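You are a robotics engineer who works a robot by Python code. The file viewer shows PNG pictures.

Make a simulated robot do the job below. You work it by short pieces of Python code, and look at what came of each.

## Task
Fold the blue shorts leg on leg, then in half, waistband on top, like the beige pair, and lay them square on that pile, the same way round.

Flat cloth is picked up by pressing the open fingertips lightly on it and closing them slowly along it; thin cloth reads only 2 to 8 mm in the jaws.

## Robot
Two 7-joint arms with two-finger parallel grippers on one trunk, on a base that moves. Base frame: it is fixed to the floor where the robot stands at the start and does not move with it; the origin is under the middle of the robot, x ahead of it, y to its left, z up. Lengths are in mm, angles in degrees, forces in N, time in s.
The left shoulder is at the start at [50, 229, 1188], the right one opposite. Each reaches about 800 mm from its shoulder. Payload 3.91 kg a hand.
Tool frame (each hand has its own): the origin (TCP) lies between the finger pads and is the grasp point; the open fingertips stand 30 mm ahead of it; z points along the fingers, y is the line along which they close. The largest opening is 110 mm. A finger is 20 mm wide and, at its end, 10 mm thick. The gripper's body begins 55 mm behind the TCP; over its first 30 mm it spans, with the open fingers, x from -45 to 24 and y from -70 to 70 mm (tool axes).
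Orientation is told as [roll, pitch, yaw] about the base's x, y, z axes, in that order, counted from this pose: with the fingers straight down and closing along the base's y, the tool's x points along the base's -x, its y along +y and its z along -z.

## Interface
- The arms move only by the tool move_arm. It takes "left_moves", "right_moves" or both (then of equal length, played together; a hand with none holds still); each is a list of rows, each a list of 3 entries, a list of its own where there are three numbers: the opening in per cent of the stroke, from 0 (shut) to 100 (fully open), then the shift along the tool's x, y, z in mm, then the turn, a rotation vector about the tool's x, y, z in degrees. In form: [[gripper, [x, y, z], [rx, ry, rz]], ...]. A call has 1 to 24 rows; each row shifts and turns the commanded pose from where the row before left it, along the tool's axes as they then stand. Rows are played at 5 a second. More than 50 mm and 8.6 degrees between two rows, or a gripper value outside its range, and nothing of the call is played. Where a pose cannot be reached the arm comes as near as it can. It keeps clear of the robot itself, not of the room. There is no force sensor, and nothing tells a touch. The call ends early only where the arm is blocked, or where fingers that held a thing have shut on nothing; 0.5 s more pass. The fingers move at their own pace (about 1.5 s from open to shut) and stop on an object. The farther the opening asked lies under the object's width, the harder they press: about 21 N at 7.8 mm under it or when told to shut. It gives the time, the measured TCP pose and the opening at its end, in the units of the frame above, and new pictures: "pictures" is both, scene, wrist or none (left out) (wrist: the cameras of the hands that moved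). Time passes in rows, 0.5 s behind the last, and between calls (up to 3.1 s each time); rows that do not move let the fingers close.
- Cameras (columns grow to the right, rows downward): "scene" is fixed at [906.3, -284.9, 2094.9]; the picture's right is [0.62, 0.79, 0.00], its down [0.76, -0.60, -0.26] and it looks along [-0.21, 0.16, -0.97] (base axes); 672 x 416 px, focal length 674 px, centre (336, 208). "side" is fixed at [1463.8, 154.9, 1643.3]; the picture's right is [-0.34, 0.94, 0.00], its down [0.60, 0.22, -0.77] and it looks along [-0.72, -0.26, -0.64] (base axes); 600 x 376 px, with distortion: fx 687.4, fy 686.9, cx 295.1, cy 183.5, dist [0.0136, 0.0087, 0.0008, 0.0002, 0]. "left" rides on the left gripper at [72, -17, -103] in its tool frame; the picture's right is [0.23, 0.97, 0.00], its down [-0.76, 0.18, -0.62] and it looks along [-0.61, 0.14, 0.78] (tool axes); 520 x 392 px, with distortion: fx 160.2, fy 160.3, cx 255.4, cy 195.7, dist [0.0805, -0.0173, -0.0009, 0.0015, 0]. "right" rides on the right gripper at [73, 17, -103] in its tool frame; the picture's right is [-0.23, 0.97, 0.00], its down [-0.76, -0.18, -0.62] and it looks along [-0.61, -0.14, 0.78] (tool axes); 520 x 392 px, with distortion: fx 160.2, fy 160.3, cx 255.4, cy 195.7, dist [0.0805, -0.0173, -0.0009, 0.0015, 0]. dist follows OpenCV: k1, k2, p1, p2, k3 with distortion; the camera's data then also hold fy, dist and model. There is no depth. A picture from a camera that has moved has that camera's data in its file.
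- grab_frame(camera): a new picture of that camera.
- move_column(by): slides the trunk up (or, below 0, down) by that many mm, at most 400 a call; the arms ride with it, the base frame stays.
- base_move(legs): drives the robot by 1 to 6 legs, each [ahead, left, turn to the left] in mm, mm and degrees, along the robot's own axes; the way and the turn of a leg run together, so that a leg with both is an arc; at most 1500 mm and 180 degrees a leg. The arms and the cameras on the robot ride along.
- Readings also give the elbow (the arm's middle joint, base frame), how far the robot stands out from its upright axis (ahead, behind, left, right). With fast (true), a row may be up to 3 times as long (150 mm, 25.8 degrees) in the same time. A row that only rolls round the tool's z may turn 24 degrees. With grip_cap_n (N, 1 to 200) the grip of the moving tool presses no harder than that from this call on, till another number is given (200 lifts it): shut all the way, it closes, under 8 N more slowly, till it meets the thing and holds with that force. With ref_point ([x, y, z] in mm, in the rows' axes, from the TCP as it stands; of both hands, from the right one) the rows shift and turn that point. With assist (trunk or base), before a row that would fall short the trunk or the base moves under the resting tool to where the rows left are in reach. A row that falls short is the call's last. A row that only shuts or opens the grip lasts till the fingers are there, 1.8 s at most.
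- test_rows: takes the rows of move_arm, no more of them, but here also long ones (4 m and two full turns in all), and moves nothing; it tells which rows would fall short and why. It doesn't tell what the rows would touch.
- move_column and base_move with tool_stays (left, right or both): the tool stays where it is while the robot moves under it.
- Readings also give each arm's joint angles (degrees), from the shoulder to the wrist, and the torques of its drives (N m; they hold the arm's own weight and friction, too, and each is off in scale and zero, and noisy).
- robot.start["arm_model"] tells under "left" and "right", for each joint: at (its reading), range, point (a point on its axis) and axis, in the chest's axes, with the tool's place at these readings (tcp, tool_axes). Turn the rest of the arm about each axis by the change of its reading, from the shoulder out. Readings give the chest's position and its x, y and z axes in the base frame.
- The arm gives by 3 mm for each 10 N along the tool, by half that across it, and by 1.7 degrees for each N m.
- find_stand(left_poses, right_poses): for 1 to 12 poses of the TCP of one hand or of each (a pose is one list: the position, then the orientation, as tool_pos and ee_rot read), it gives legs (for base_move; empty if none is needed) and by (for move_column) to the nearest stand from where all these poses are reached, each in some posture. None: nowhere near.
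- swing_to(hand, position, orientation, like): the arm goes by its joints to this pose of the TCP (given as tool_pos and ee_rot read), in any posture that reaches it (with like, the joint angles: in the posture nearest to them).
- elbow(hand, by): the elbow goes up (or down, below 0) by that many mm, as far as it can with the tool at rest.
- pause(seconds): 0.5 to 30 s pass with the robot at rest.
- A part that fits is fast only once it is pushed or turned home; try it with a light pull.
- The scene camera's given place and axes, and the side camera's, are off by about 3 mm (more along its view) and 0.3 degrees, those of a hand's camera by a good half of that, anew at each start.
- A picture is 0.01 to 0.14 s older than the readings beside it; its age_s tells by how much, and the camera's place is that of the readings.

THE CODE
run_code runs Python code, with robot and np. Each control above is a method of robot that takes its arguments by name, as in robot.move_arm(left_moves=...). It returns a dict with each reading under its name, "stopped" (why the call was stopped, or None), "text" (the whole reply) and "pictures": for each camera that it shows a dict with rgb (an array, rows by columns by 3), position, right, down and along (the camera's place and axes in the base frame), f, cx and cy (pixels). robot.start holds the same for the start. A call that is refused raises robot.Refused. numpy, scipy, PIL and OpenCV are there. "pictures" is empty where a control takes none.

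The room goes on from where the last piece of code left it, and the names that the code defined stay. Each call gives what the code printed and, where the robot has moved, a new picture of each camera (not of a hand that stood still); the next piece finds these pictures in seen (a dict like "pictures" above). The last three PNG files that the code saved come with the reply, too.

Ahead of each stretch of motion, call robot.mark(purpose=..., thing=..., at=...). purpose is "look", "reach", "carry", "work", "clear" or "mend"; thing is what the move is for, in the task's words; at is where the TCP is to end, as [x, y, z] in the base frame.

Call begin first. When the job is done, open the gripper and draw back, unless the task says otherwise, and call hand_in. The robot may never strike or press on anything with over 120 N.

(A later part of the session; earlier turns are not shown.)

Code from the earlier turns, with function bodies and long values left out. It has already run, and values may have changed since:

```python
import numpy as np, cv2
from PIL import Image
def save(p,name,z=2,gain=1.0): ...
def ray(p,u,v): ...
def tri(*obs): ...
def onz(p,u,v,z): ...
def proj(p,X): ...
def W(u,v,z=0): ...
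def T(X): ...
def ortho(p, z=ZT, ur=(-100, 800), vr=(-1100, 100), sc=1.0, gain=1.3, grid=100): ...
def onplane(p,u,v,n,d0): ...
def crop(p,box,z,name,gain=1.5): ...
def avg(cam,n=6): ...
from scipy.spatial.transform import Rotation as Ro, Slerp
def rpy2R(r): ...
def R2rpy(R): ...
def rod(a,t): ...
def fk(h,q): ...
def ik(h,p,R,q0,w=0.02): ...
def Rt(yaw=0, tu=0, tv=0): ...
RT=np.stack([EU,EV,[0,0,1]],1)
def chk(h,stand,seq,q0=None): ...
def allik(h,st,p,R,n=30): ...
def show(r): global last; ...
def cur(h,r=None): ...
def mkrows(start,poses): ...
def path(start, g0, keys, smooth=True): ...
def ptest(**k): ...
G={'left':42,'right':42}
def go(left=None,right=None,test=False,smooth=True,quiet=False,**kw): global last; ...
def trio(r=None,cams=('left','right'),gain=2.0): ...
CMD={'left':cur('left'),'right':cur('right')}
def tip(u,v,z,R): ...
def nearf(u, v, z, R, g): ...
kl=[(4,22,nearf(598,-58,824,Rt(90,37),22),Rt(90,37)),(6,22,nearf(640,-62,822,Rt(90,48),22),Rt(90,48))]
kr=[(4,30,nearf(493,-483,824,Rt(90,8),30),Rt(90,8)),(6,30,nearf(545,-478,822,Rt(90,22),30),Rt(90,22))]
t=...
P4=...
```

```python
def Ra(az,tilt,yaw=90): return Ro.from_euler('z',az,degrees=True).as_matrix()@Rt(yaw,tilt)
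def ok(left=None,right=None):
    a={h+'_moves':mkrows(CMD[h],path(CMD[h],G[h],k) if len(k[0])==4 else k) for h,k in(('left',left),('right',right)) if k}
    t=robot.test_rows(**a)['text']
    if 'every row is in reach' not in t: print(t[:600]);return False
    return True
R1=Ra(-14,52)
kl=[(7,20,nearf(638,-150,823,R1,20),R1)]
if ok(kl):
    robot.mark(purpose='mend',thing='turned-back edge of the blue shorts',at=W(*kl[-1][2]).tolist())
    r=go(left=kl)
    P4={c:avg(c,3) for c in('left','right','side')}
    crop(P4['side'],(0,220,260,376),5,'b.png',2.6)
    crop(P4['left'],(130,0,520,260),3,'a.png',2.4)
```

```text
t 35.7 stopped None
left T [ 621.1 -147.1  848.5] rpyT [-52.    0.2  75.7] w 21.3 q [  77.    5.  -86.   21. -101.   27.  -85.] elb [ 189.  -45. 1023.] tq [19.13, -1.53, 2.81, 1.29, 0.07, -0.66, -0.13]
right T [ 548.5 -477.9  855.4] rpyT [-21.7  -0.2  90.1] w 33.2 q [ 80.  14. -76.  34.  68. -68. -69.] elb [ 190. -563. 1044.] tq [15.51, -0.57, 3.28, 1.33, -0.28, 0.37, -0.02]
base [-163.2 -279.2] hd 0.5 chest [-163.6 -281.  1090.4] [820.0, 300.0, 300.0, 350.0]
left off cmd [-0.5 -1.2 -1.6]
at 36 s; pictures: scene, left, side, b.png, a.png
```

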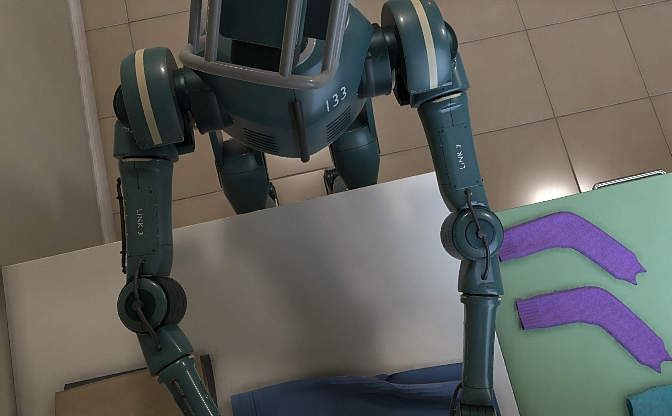

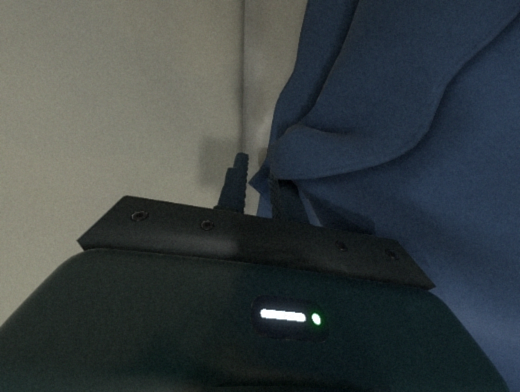

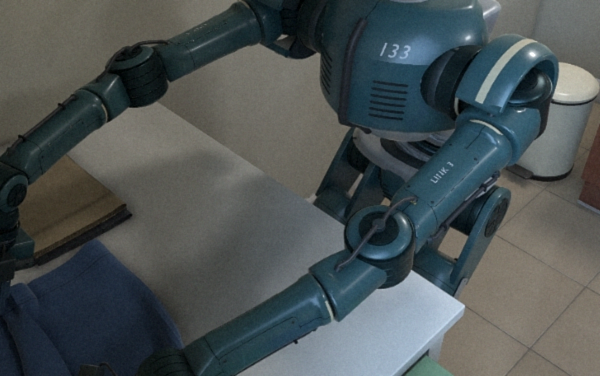

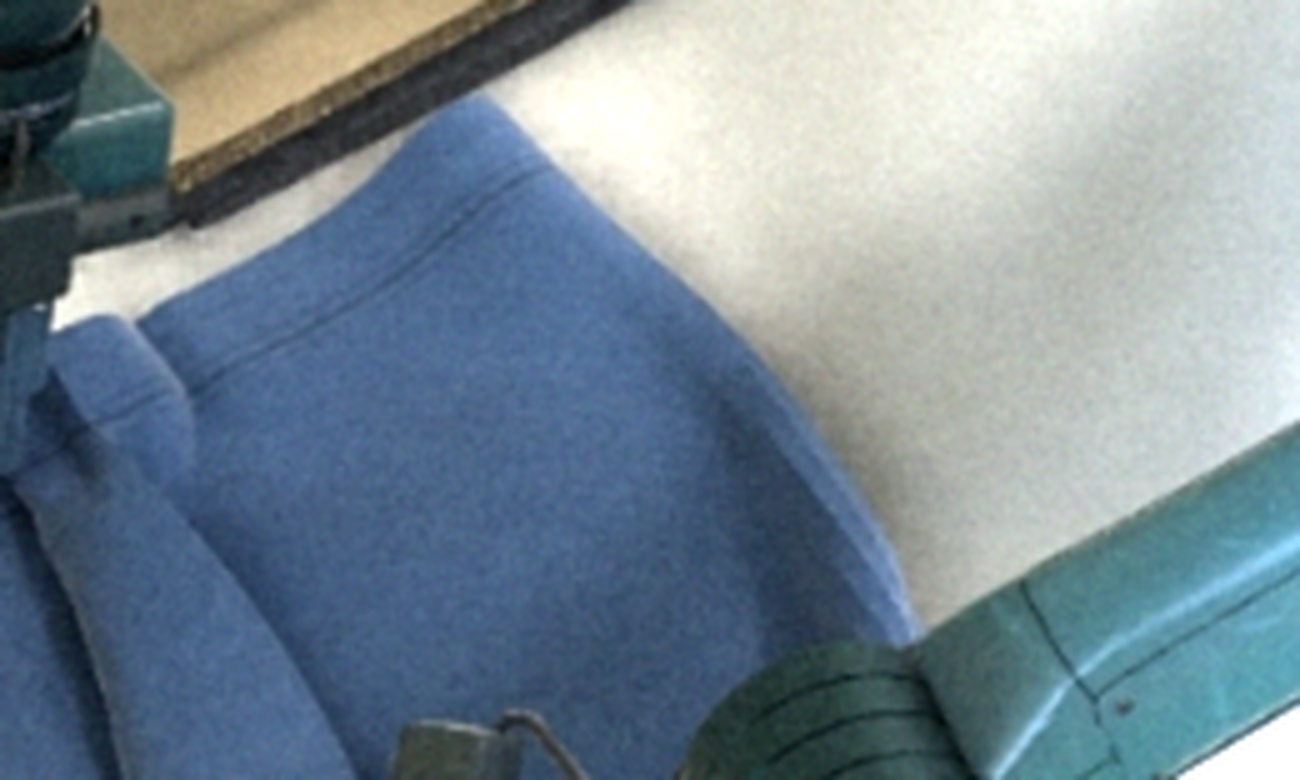

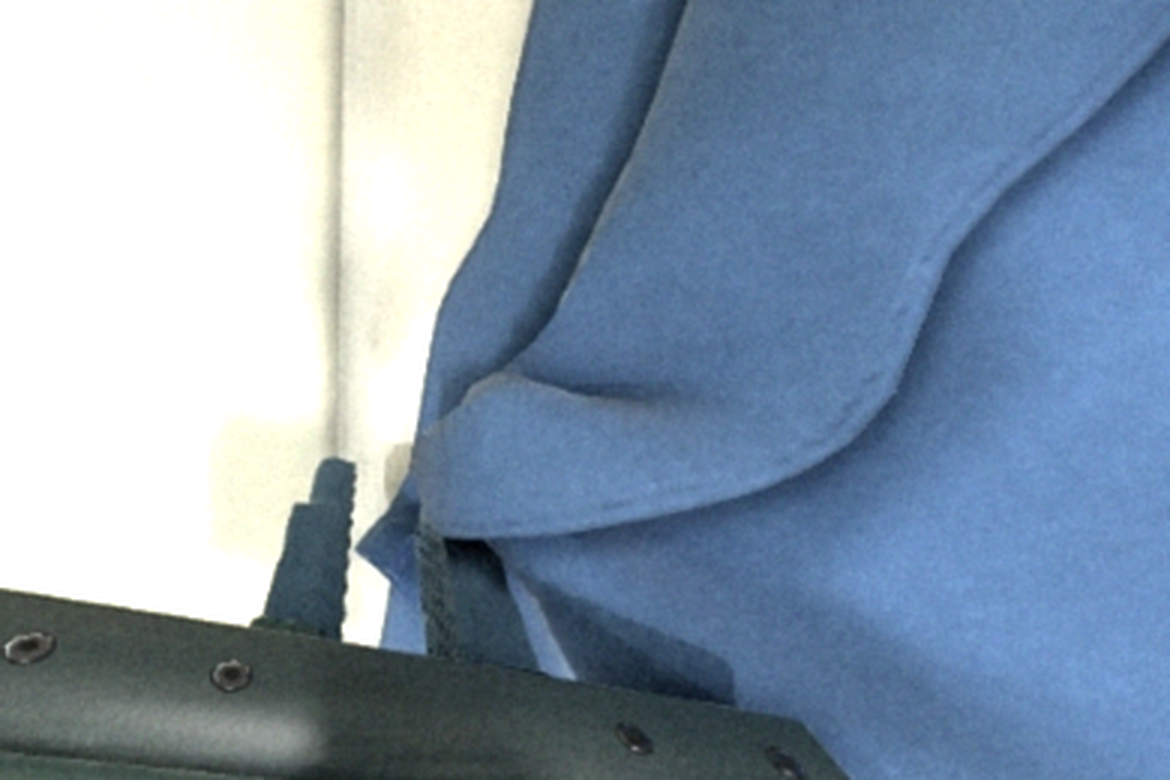

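```python
kl=[(4,0,nearf(640,-150,824,R1,3),R1),(2,0,nearf(640,-150,824,R1,3),R1)]
if ok(kl):
    robot.mark(purpose='mend',thing='hem corner of the blue shorts',at=W(*kl[-1][2]).tolist())
    r=go(left=kl)
    P4={c:avg(c,3) for c in('left','right','side')}
    crop(P4['left'],(130,0,520,260),3,'a.png',2.4)
    Image.fromarray(ortho(P4['right'],z=818,ur=(330,640),vr=(-560,-330),sc=3.5,gain=2.6,grid=20)).save('b.png')
```

```text
t 37.9 stopped None
left T [ 618.2 -145.5  842.2] rpyT [-52.    0.1  75.7] w 0.0 q [  77.    6.  -87.   24. -103.   27.  -82.] elb [ 187.  -38. 1020.] tq [18.55, -1.81, 3.24, 0.91, 0.01, -0.78, -0.12]
right T [ 548.5 -478.   855.4] rpyT [-21.7  -0.2  90.1] w 33.2 q [ 80.  14. -76.  34.  68. -68. -69.] elb [ 190. -563. 1044.] tq [15.51, -0.45, 3.2, 1.21, -0.26, 0.34, -0.02]
base [-163.2 -279.2] hd 0.5 chest [-163.6 -281.  1090.4] [810.0, 300.0, 300.0, 350.0]
left off cmd [ 0.1 -1.  -1.6]
at 38 s; pictures: scene, left, side, a.png, b.png
```

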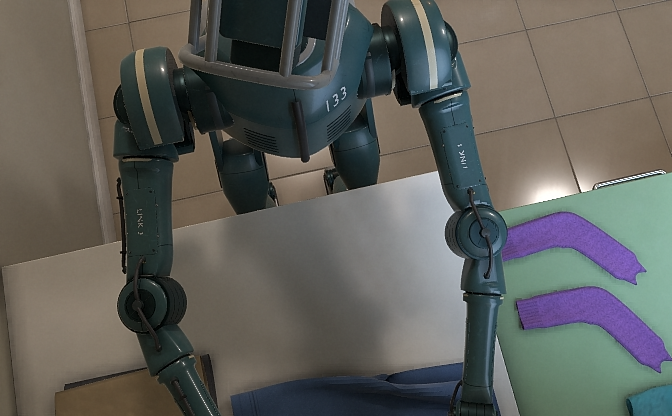

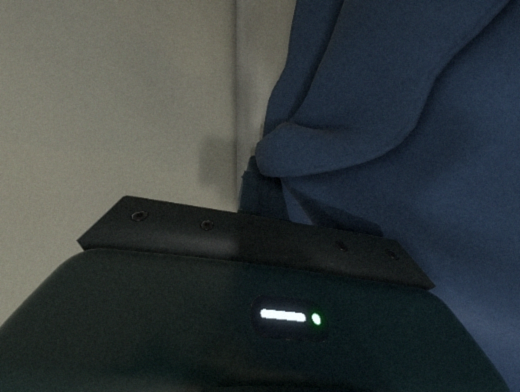

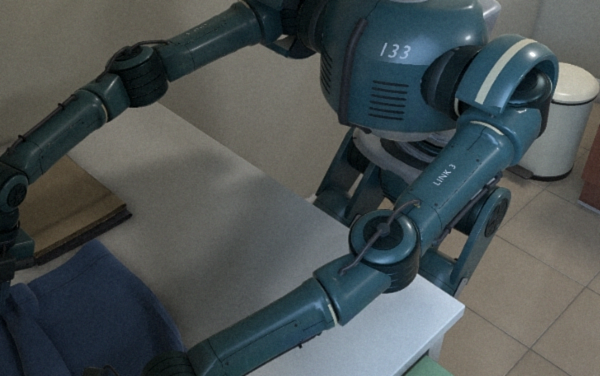

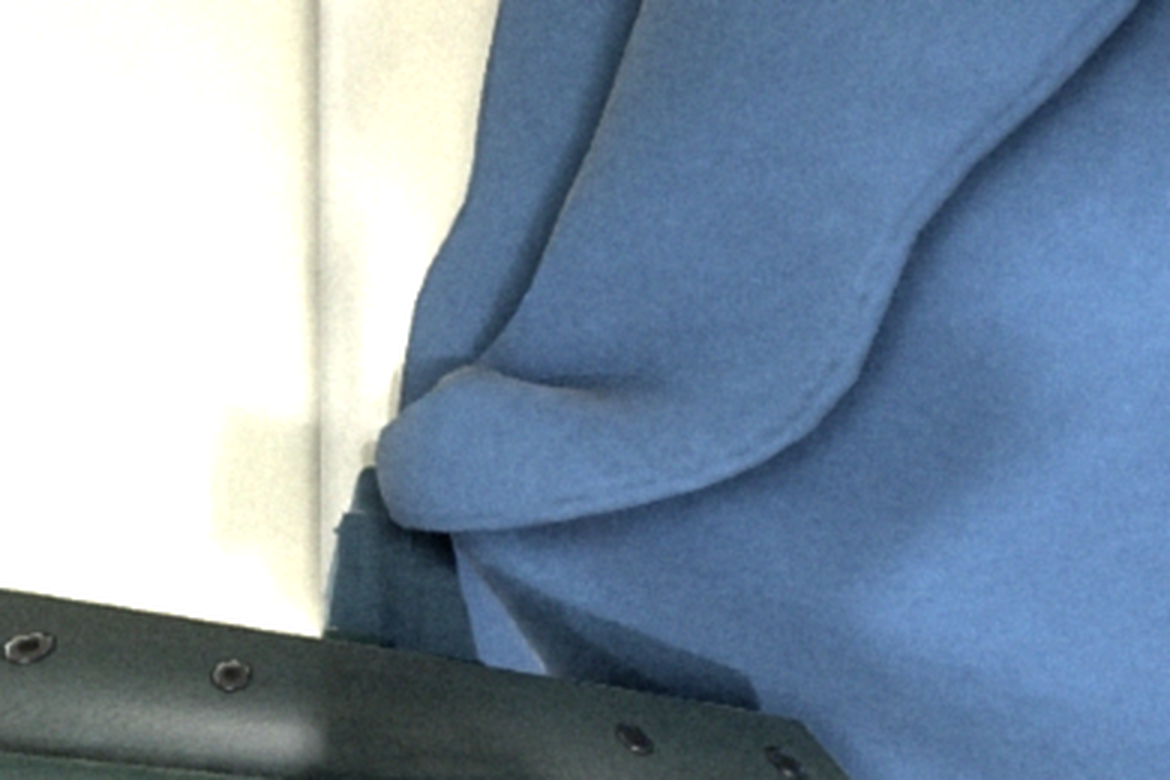

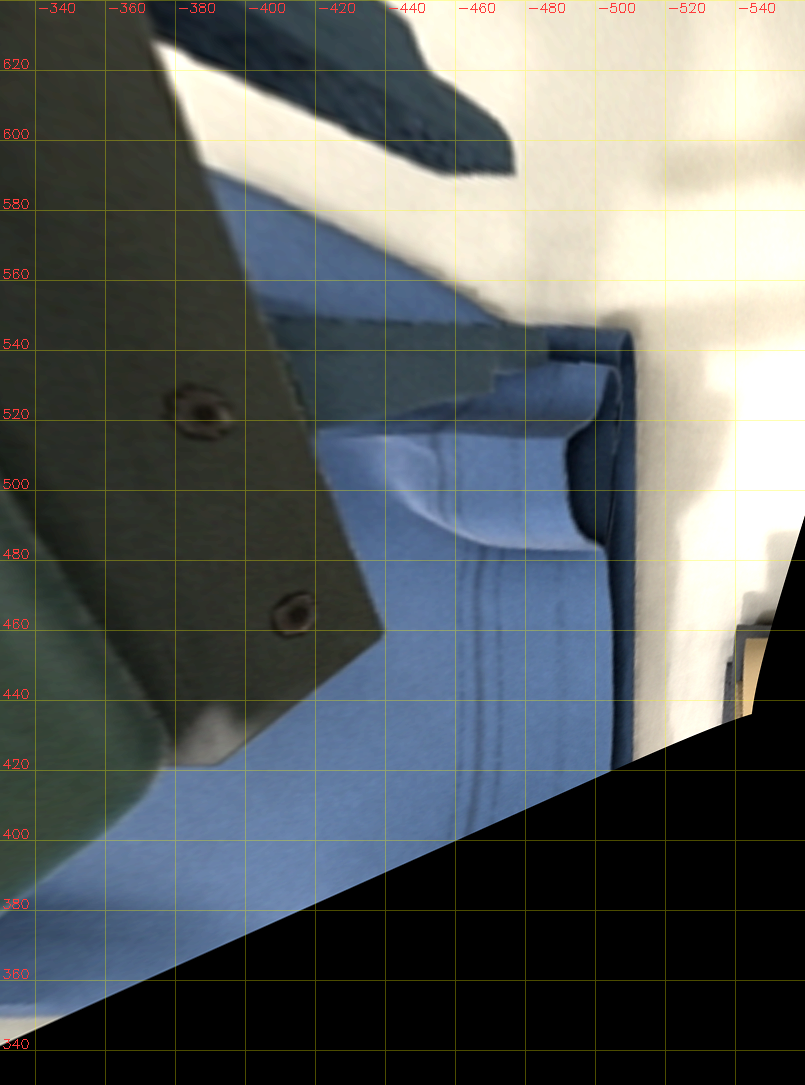

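```python
R2=Ra(0,50)
kl=[(7,0,nearf(644,-58,822,R2,3),R2)]
if ok(kl):
    robot.mark(purpose='mend',thing='hem corner of the blue shorts',at=W(*kl[-1][2]).tolist())
    r=go(left=kl)
    P4={c:avg(c,3) for c in('left','side')}
    crop(P4['left'],(130,0,520,260),3,'a.png',2.4)
    Image.fromarray(ortho(P4['left'],z=812,ur=(420,720),vr=(-230,20),sc=3.5,gain=2.4,grid=20)).save('b.png')
```

```text
t 39.7 stopped None
left T [621.8 -58.8 841. ] rpyT [-50.    0.1  90. ] w 0.0 q [  78.   11.  -92.   25. -112.   30.  -63.] elb [ 187.  -10. 1027.] tq [18.65, -0.31, 2.93, 0.52, -0.13, -0.69, -0.17]
right T [ 548.5 -477.9  855.4] rpyT [-21.7  -0.2  90.1] w 33.2 q [ 80.  14. -76.  34.  68. -68. -69.] elb [ 190. -563. 1044.] tq [15.59, -0.5, 3.07, 1.28, -0.25, 0.36, -0.03]
base [-163.2 -279.2] hd 0.5 chest [-163.6 -280.8 1090.4] [820.0, 300.0, 320.0, 350.0]
left off cmd [-0.3 -0.8 -1.5]
at 40 s; pictures: scene, left, side, a.png, b.png
```

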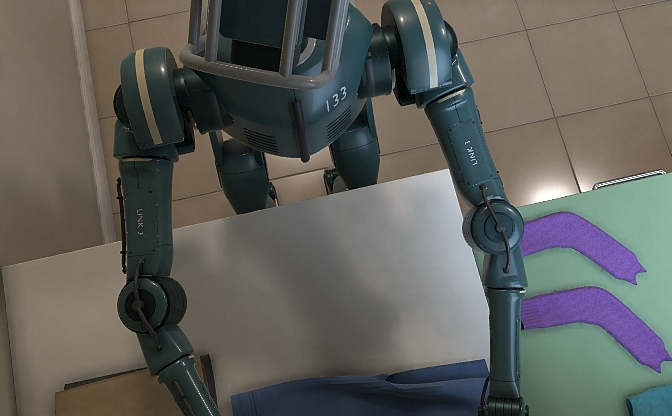

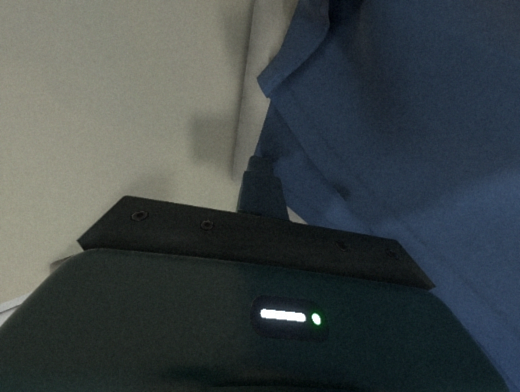

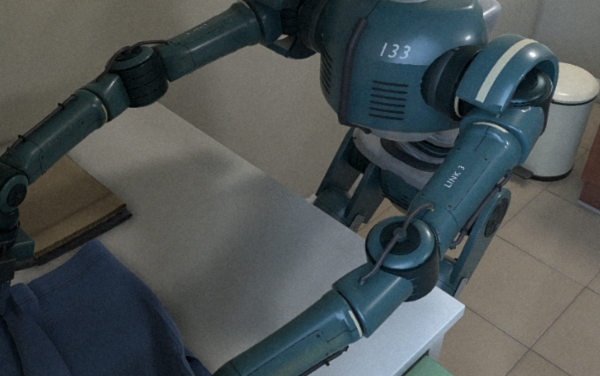

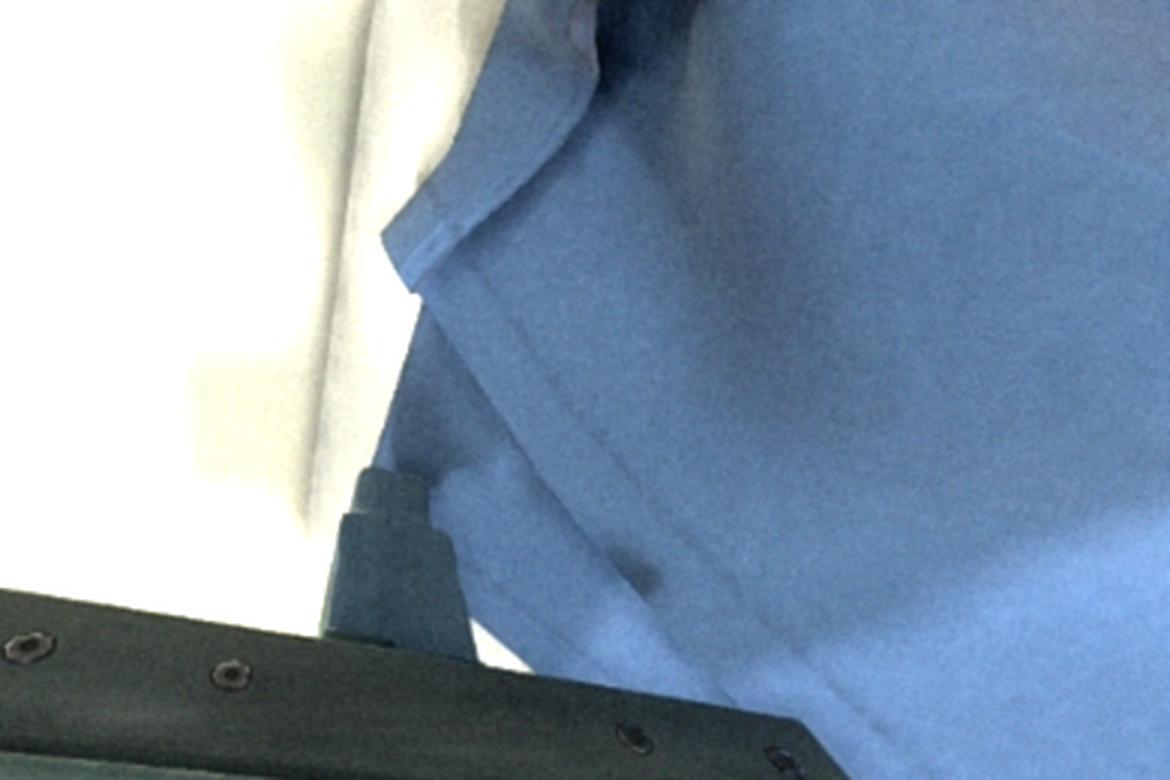

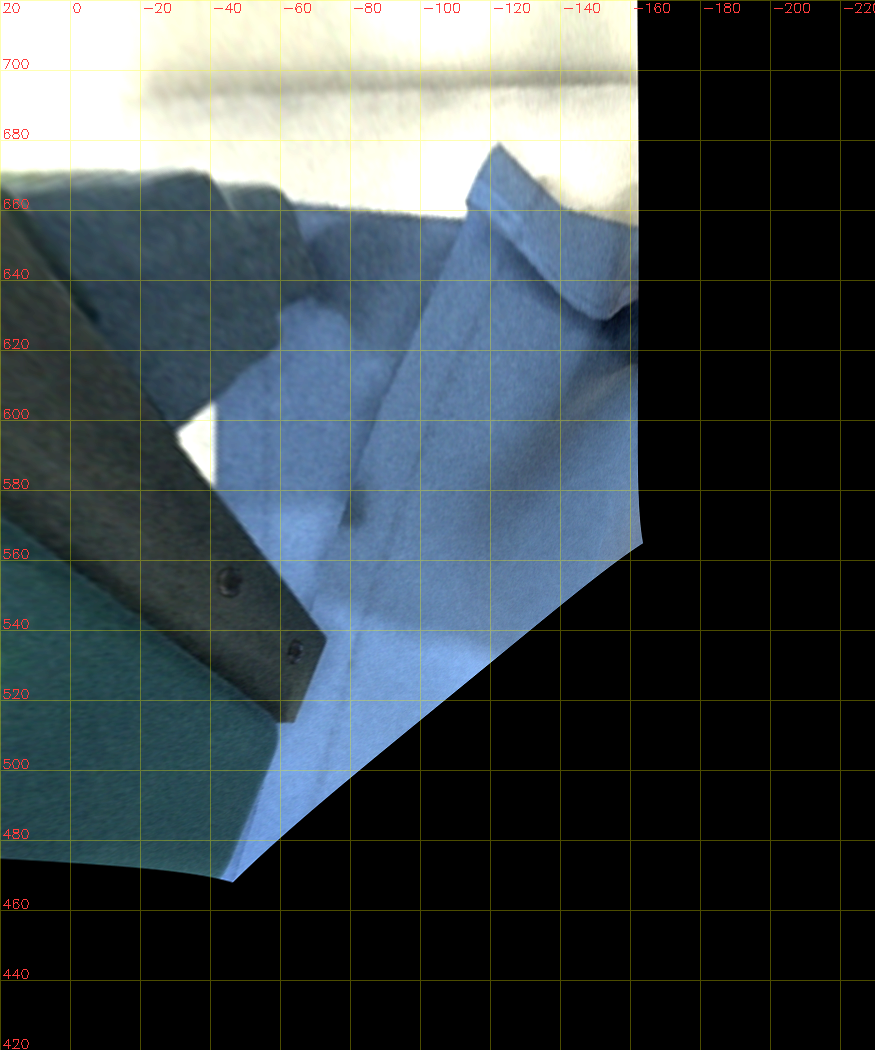

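```python
kl=[(3,20,(600,-65,885),Ra(0,46)),(5,36,(535,-145,915),Ra(-5,38))]
kr=[(3,34,(530,-470,895),Ra(0,22)),(5,36,(465,-375,915),Ra(5,28))]
if ok(kl,kr):
    robot.mark(purpose='mend',thing='turned-back edge of the blue shorts',at=W(*kl[-1][2]).tolist())
    r=go(left=kl,right=kr)
    P5={c:avg(c,4) for c in('left','right','side')}
    crop(P5['left'],(100,0,520,260),3,'a.png',2.4);crop(P5['right'],(100,0,520,260),3,'b.png',2.4)
    A=ortho(P5['left'],z=815,ur=(330,720),vr=(-290,-10),sc=2.5,gain=2.4,grid=50);B=ortho(P5['right'],z=815,ur=(330,720),vr=(-530,-230),sc=2.5,gain=2.4,grid=50)
    Image.fromarray(np.hstack([A,B])).save('c.png')
```

```text
t 41.8 stopped None
left T [ 534.8 -145.2  913.8] rpyT [-37.9   0.1  85. ] w 40.0 q [  90.   22.  -94.   63. -114.   56.  -45.] elb [ 180.   47. 1085.] tq [17.38, -1.03, 6.75, 0.07, -0.28, -0.5, -0.23]
right T [ 463.8 -374.9  914.1] rpyT [-27.8   0.1  95.1] w 39.2 q [ 83.  23. -80.  76.  61. -77. -41.] elb [ 180. -609. 1056.] tq [14.15, -0.29, 5.88, 0.74, -0.42, 0.23, -0.1]
base [-163.2 -279.2] hd 0.5 chest [-163.6 -280.8 1089. ] [740.0, 300.0, 390.0, 400.0]
left off cmd [-0.2 -0.2 -1.2]
right off cmd [-1.2  0.1 -0.9]
at 42 s; pictures: scene, right, left, side, a.png, b.png, c.png
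```

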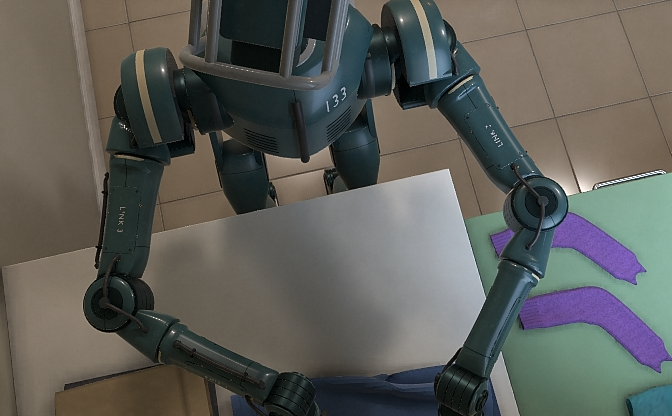

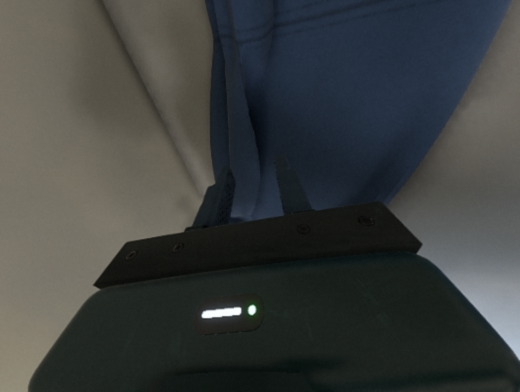

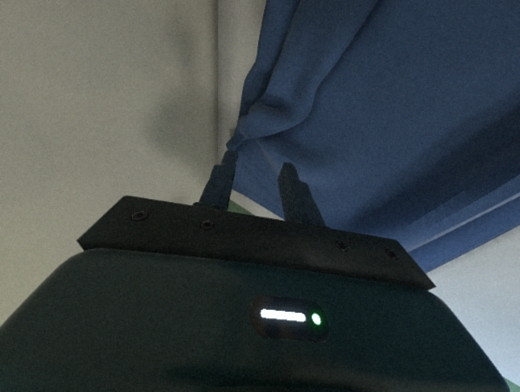

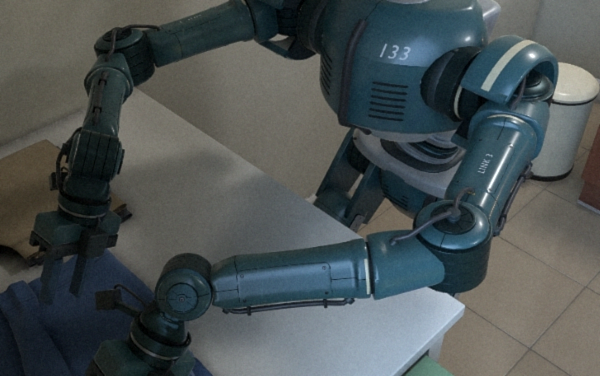

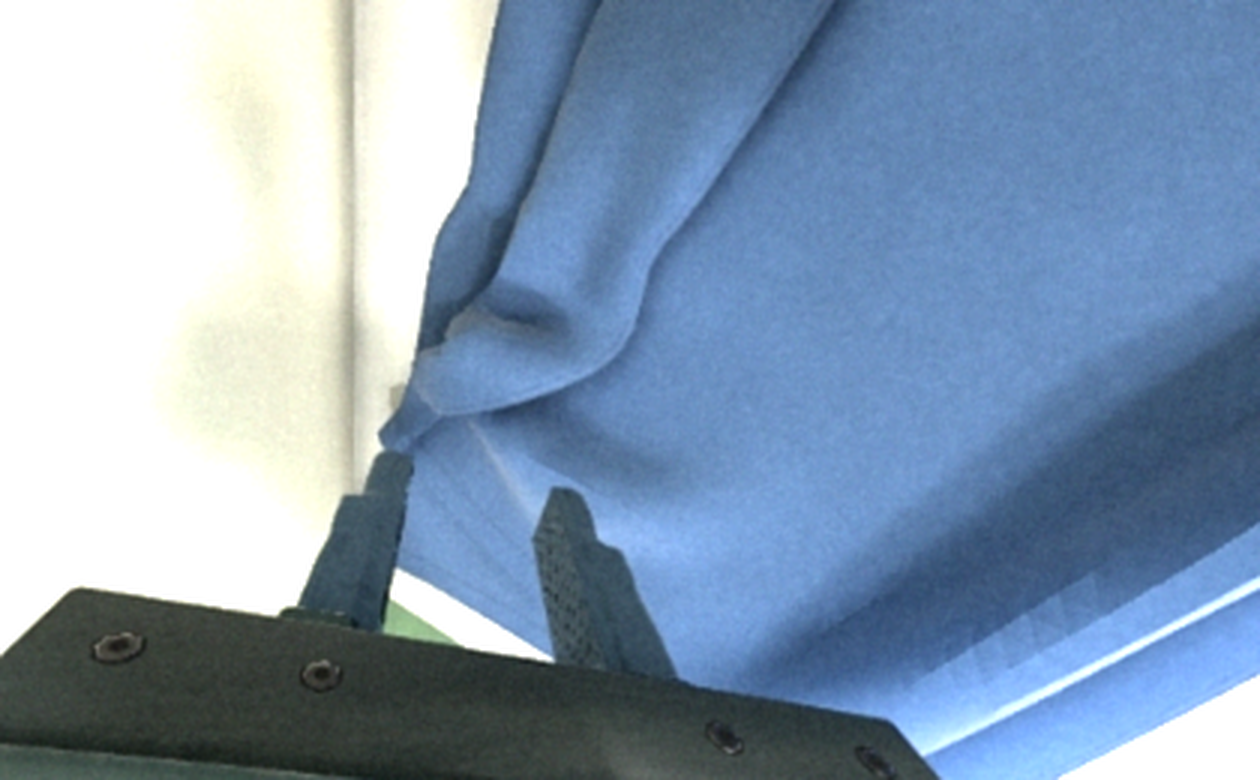

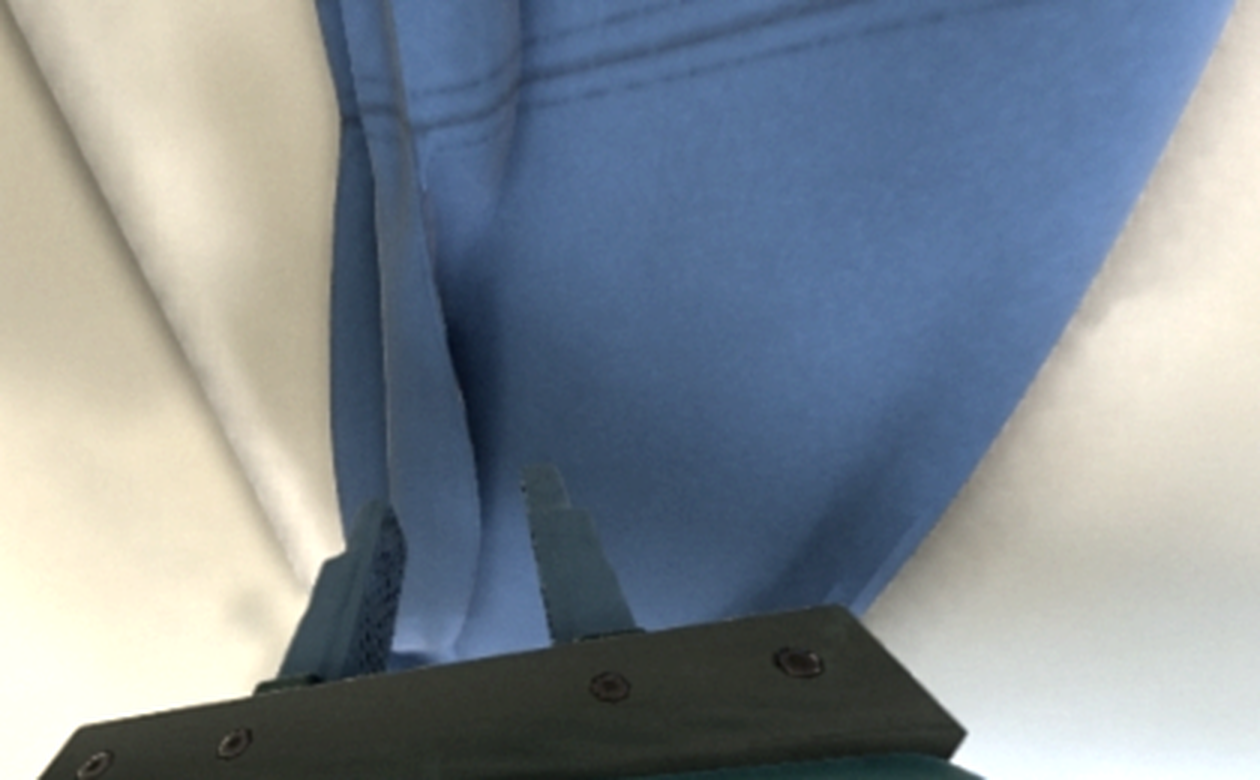

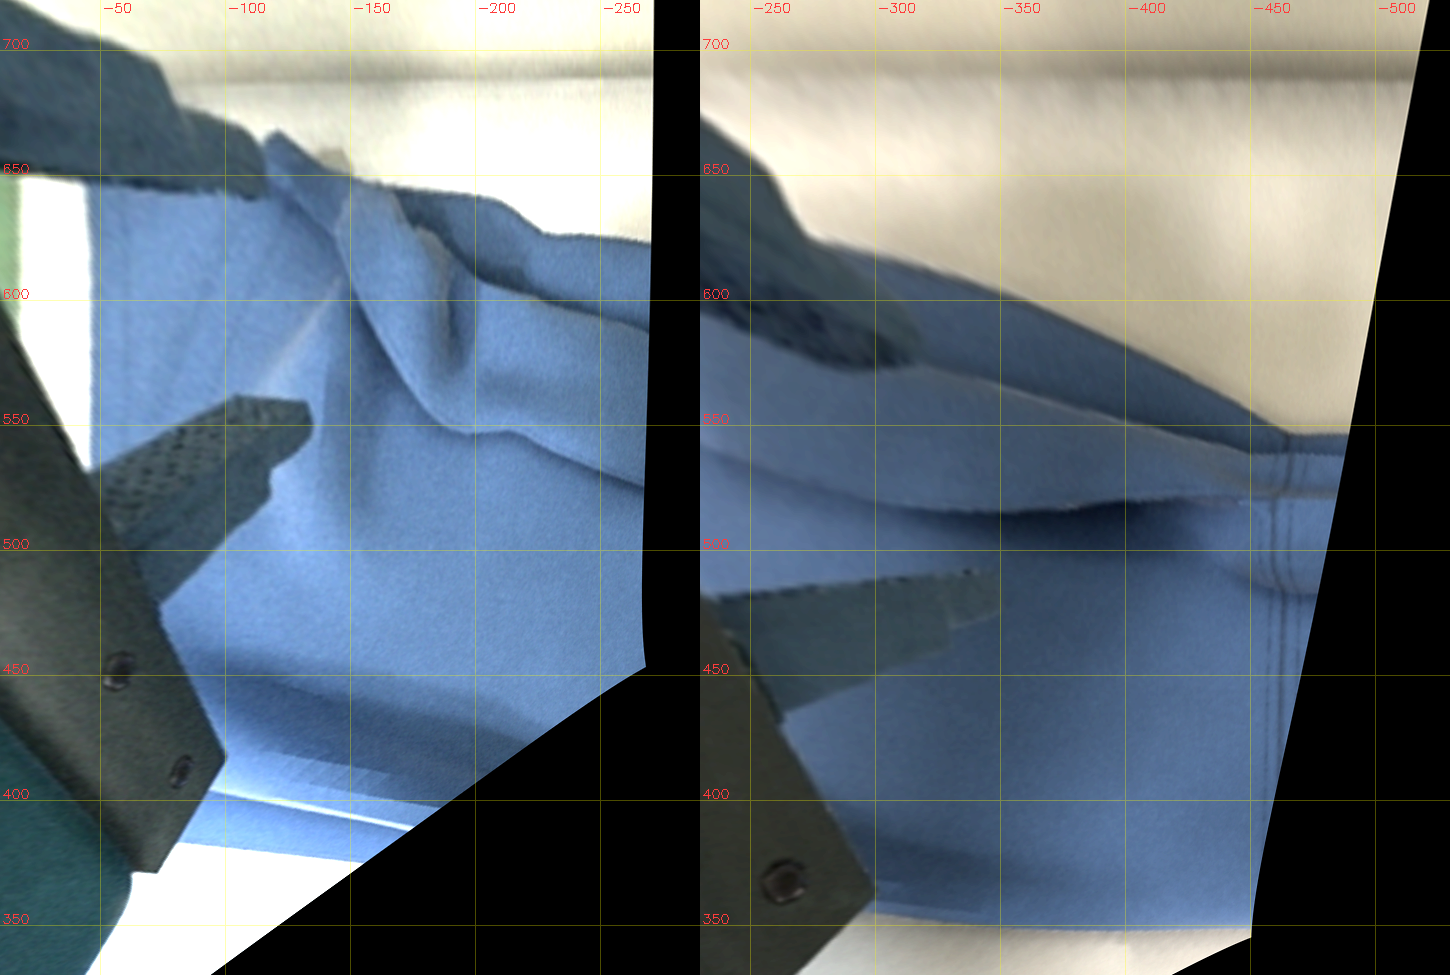

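```python
def overlay(pa,pts,pb,zs,box,z=5,gain=2.6,off=(0,0,0)):
    big=cv2.resize(np.clip(pb['rgb']*gain,0,255).astype(np.uint8),None,fx=z,fy=z,interpolation=cv2.INTER_CUBIC)
    cols=[(255,0,0),(255,255,0),(0,255,0),(255,0,255),(255,255,255)]
    for zz,c in zip(zs,cols):
        for (u,v) in pts:
            X=onz(pa,u,v,zz)+RT@np.array(off);a,b=proj(pb,X)[0];cv2.circle(big,(int((a+.5)*z),int((b+.5)*z)),3,c,-1)
    return big[box[1]*z:box[3]*z,box[0]*z:box[2]*z]
f=lambda L:[(100+(x+.5)/3-.5,(y+.5)/3-.5) for x,y in L]
eR=f([(410,125),(424,200),(438,300),(460,390),(476,480),(480,560)])
Image.fromarray(overlay(P5['right'],eR,P5['side'],[812,822,832,842],(0,260,120,376),8,off=(-8,-10,-4))).save('a.png')
eL=f([(380,435),(410,430),(440,415),(480,411),(540,397),(600,367),(632,330),(650,265),(700,200)])
Image.fromarray(overlay(P5['left'],eL,P4['left'],[812,822,832,842,852],(220,0,400,130),6)).save('b.png')
for zz in(822,832,842):
    print(zz,[T(onz(P5['right'],*e,zz))[:2].round(0).tolist() for e in eR]);print(zz,[T(onz(P5['left'],*e,zz))[:2].round(0).tolist() for e in eL])
```

```text
822 [[516.0, -460.0], [516.0, -443.0], [516.0, -416.0], [513.0, -384.0], [512.0, -343.0], [517.0, -294.0]]
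822 [[659.0, -124.0], [639.0, -133.0], [621.0, -146.0], [599.0, -154.0], [572.0, -168.0], [552.0, -183.0], [544.0, -196.0], [546.0, -214.0], [537.0, -230.0]]
832 [[510.0, -460.0], [509.0, -444.0], [510.0, -418.0], [507.0, -388.0], [506.0, -349.0], [511.0, -303.0]]
832 [[649.0, -129.0], [630.0, -138.0], [613.0, -150.0], [593.0, -157.0], [567.0, -170.0], [548.0, -185.0], [541.0, -197.0], [542.0, -214.0], [534.0, -229.0]]
842 [[504.0, -459.0], [503.0, -444.0], [504.0, -420.0], [501.0, -392.0], [500.0, -355.0], [504.0, -312.0]]
842 [[639.0, -134.0], [621.0, -142.0], [606.0, -153.0], [586.0, -161.0], [562.0, -173.0], [544.0, -187.0], [537.0, -198.0], [538.0, -214.0], [531.0, -228.0]]
at 42 s; pictures: a.png, b.png
```

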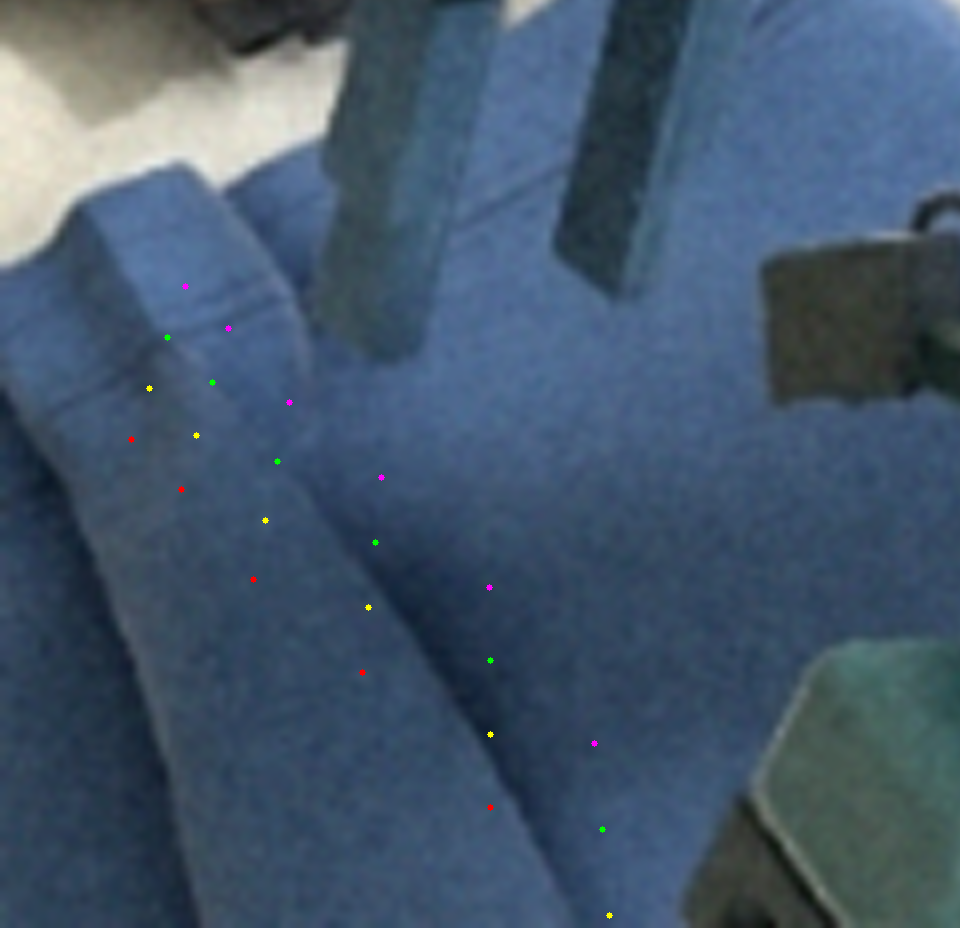

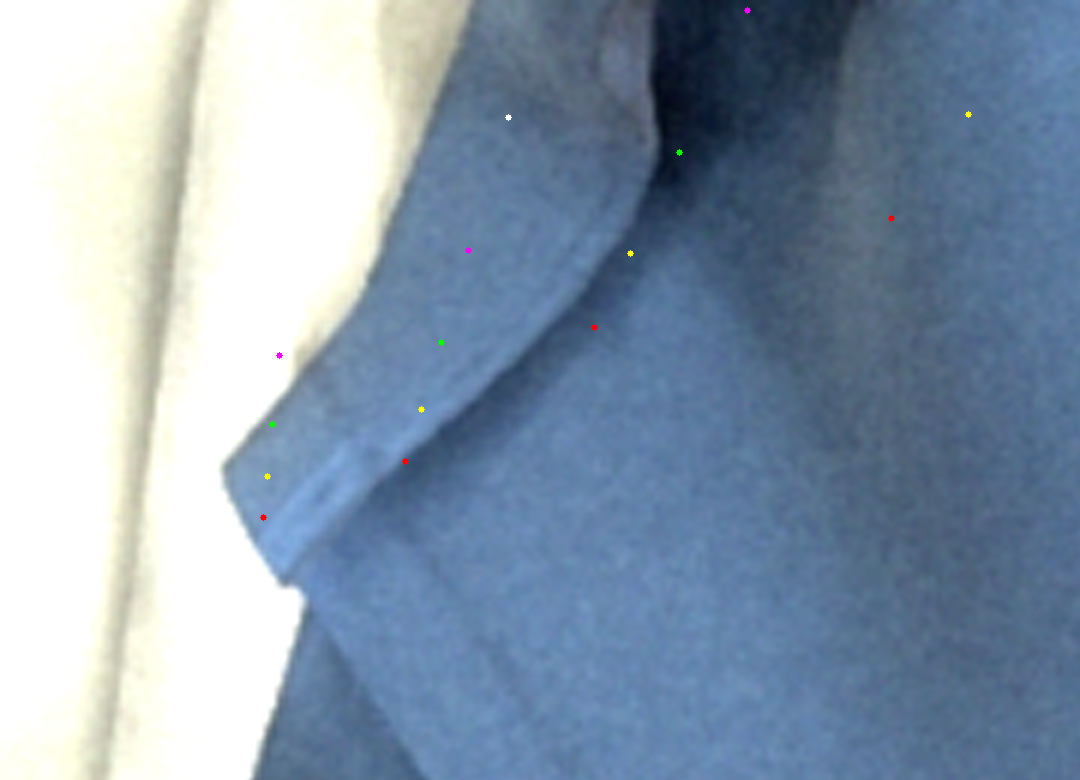

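```python
RL=Ra(-35,52);RR=Ra(5,45)
GL=np.array([602,-151,855.]);
kl=[(7,30,GL-RL[:,2]*26+np.array([0,0,-6]),RL)]
kr=[(7,30,nearf(498,-404,822,RR,30),RR)]
def marks(p,h,pts,box,z=4,gain=2.6):
    big=cv2.resize(np.clip(p['rgb']*gain,0,255).astype(np.uint8),None,fx=z,fy=z,interpolation=cv2.INTER_CUBIC)
    for X in pts:
        a,b=proj(p,W(*X))[0];cv2.circle(big,(int((a+.5)*z),int((b+.5)*z)),3,(255,0,0),-1)
    return big[box[1]*z:box[3]*z,box[0]*z:box[2]*z]
if ok(kl,kr):
    robot.mark(purpose='mend',thing='turned-back edge of the blue shorts',at=W(*GL).tolist())
    r=go(left=kl,right=kr)
    P6={c:avg(c,4) for c in('left','right','side')}
    Image.fromarray(marks(P6['left'],'left',[(605,-153,840),(640,-133,818),(565,-171,840)],(160,50,380,240),5)).save('a.png')
    Image.fromarray(marks(P6['right'],'right',[(510,-402,828),(510,-418,830),(511,-385,826)],(160,50,380,240),5)).save('b.png')
    Image.fromarray(overlay(P5['left'],eL,P6['left'],[812,822,832,842,852],(180,70,360,220),6)).save('c.png')
```

```text
t 43.8 stopped None
left T [ 585.5 -139.9  863.4] rpyT [-52.    0.2  54.9] w 34.0 q [  75.   19.  -78.   39.  -83.   35. -117.] elb [ 177.   30. 1017.] tq [18.07, 0.37, 4.38, 2.27, 0.07, -0.79, -0.05]
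right T [ 487.3 -404.3  853.6] rpyT [-44.9  -0.3  95.3] w 33.2 q [ 74.  30. -85.  82.  39. -58. -30.] elb [ 158. -644. 1015.] tq [13.23, -0.06, 5.82, 1.05, -0.66, 0.29, -0.1]
base [-163.3 -279.3] hd 0.5 chest [-163.7 -280.9 1088.3] [790.0, 300.0, 370.0, 430.0]
left off cmd [ 0.2 -0.7 -1.6]
right off cmd [-1.2  0.5 -1.3]
at 44 s; pictures: scene, right, left, side, a.png, b.png, c.png
```

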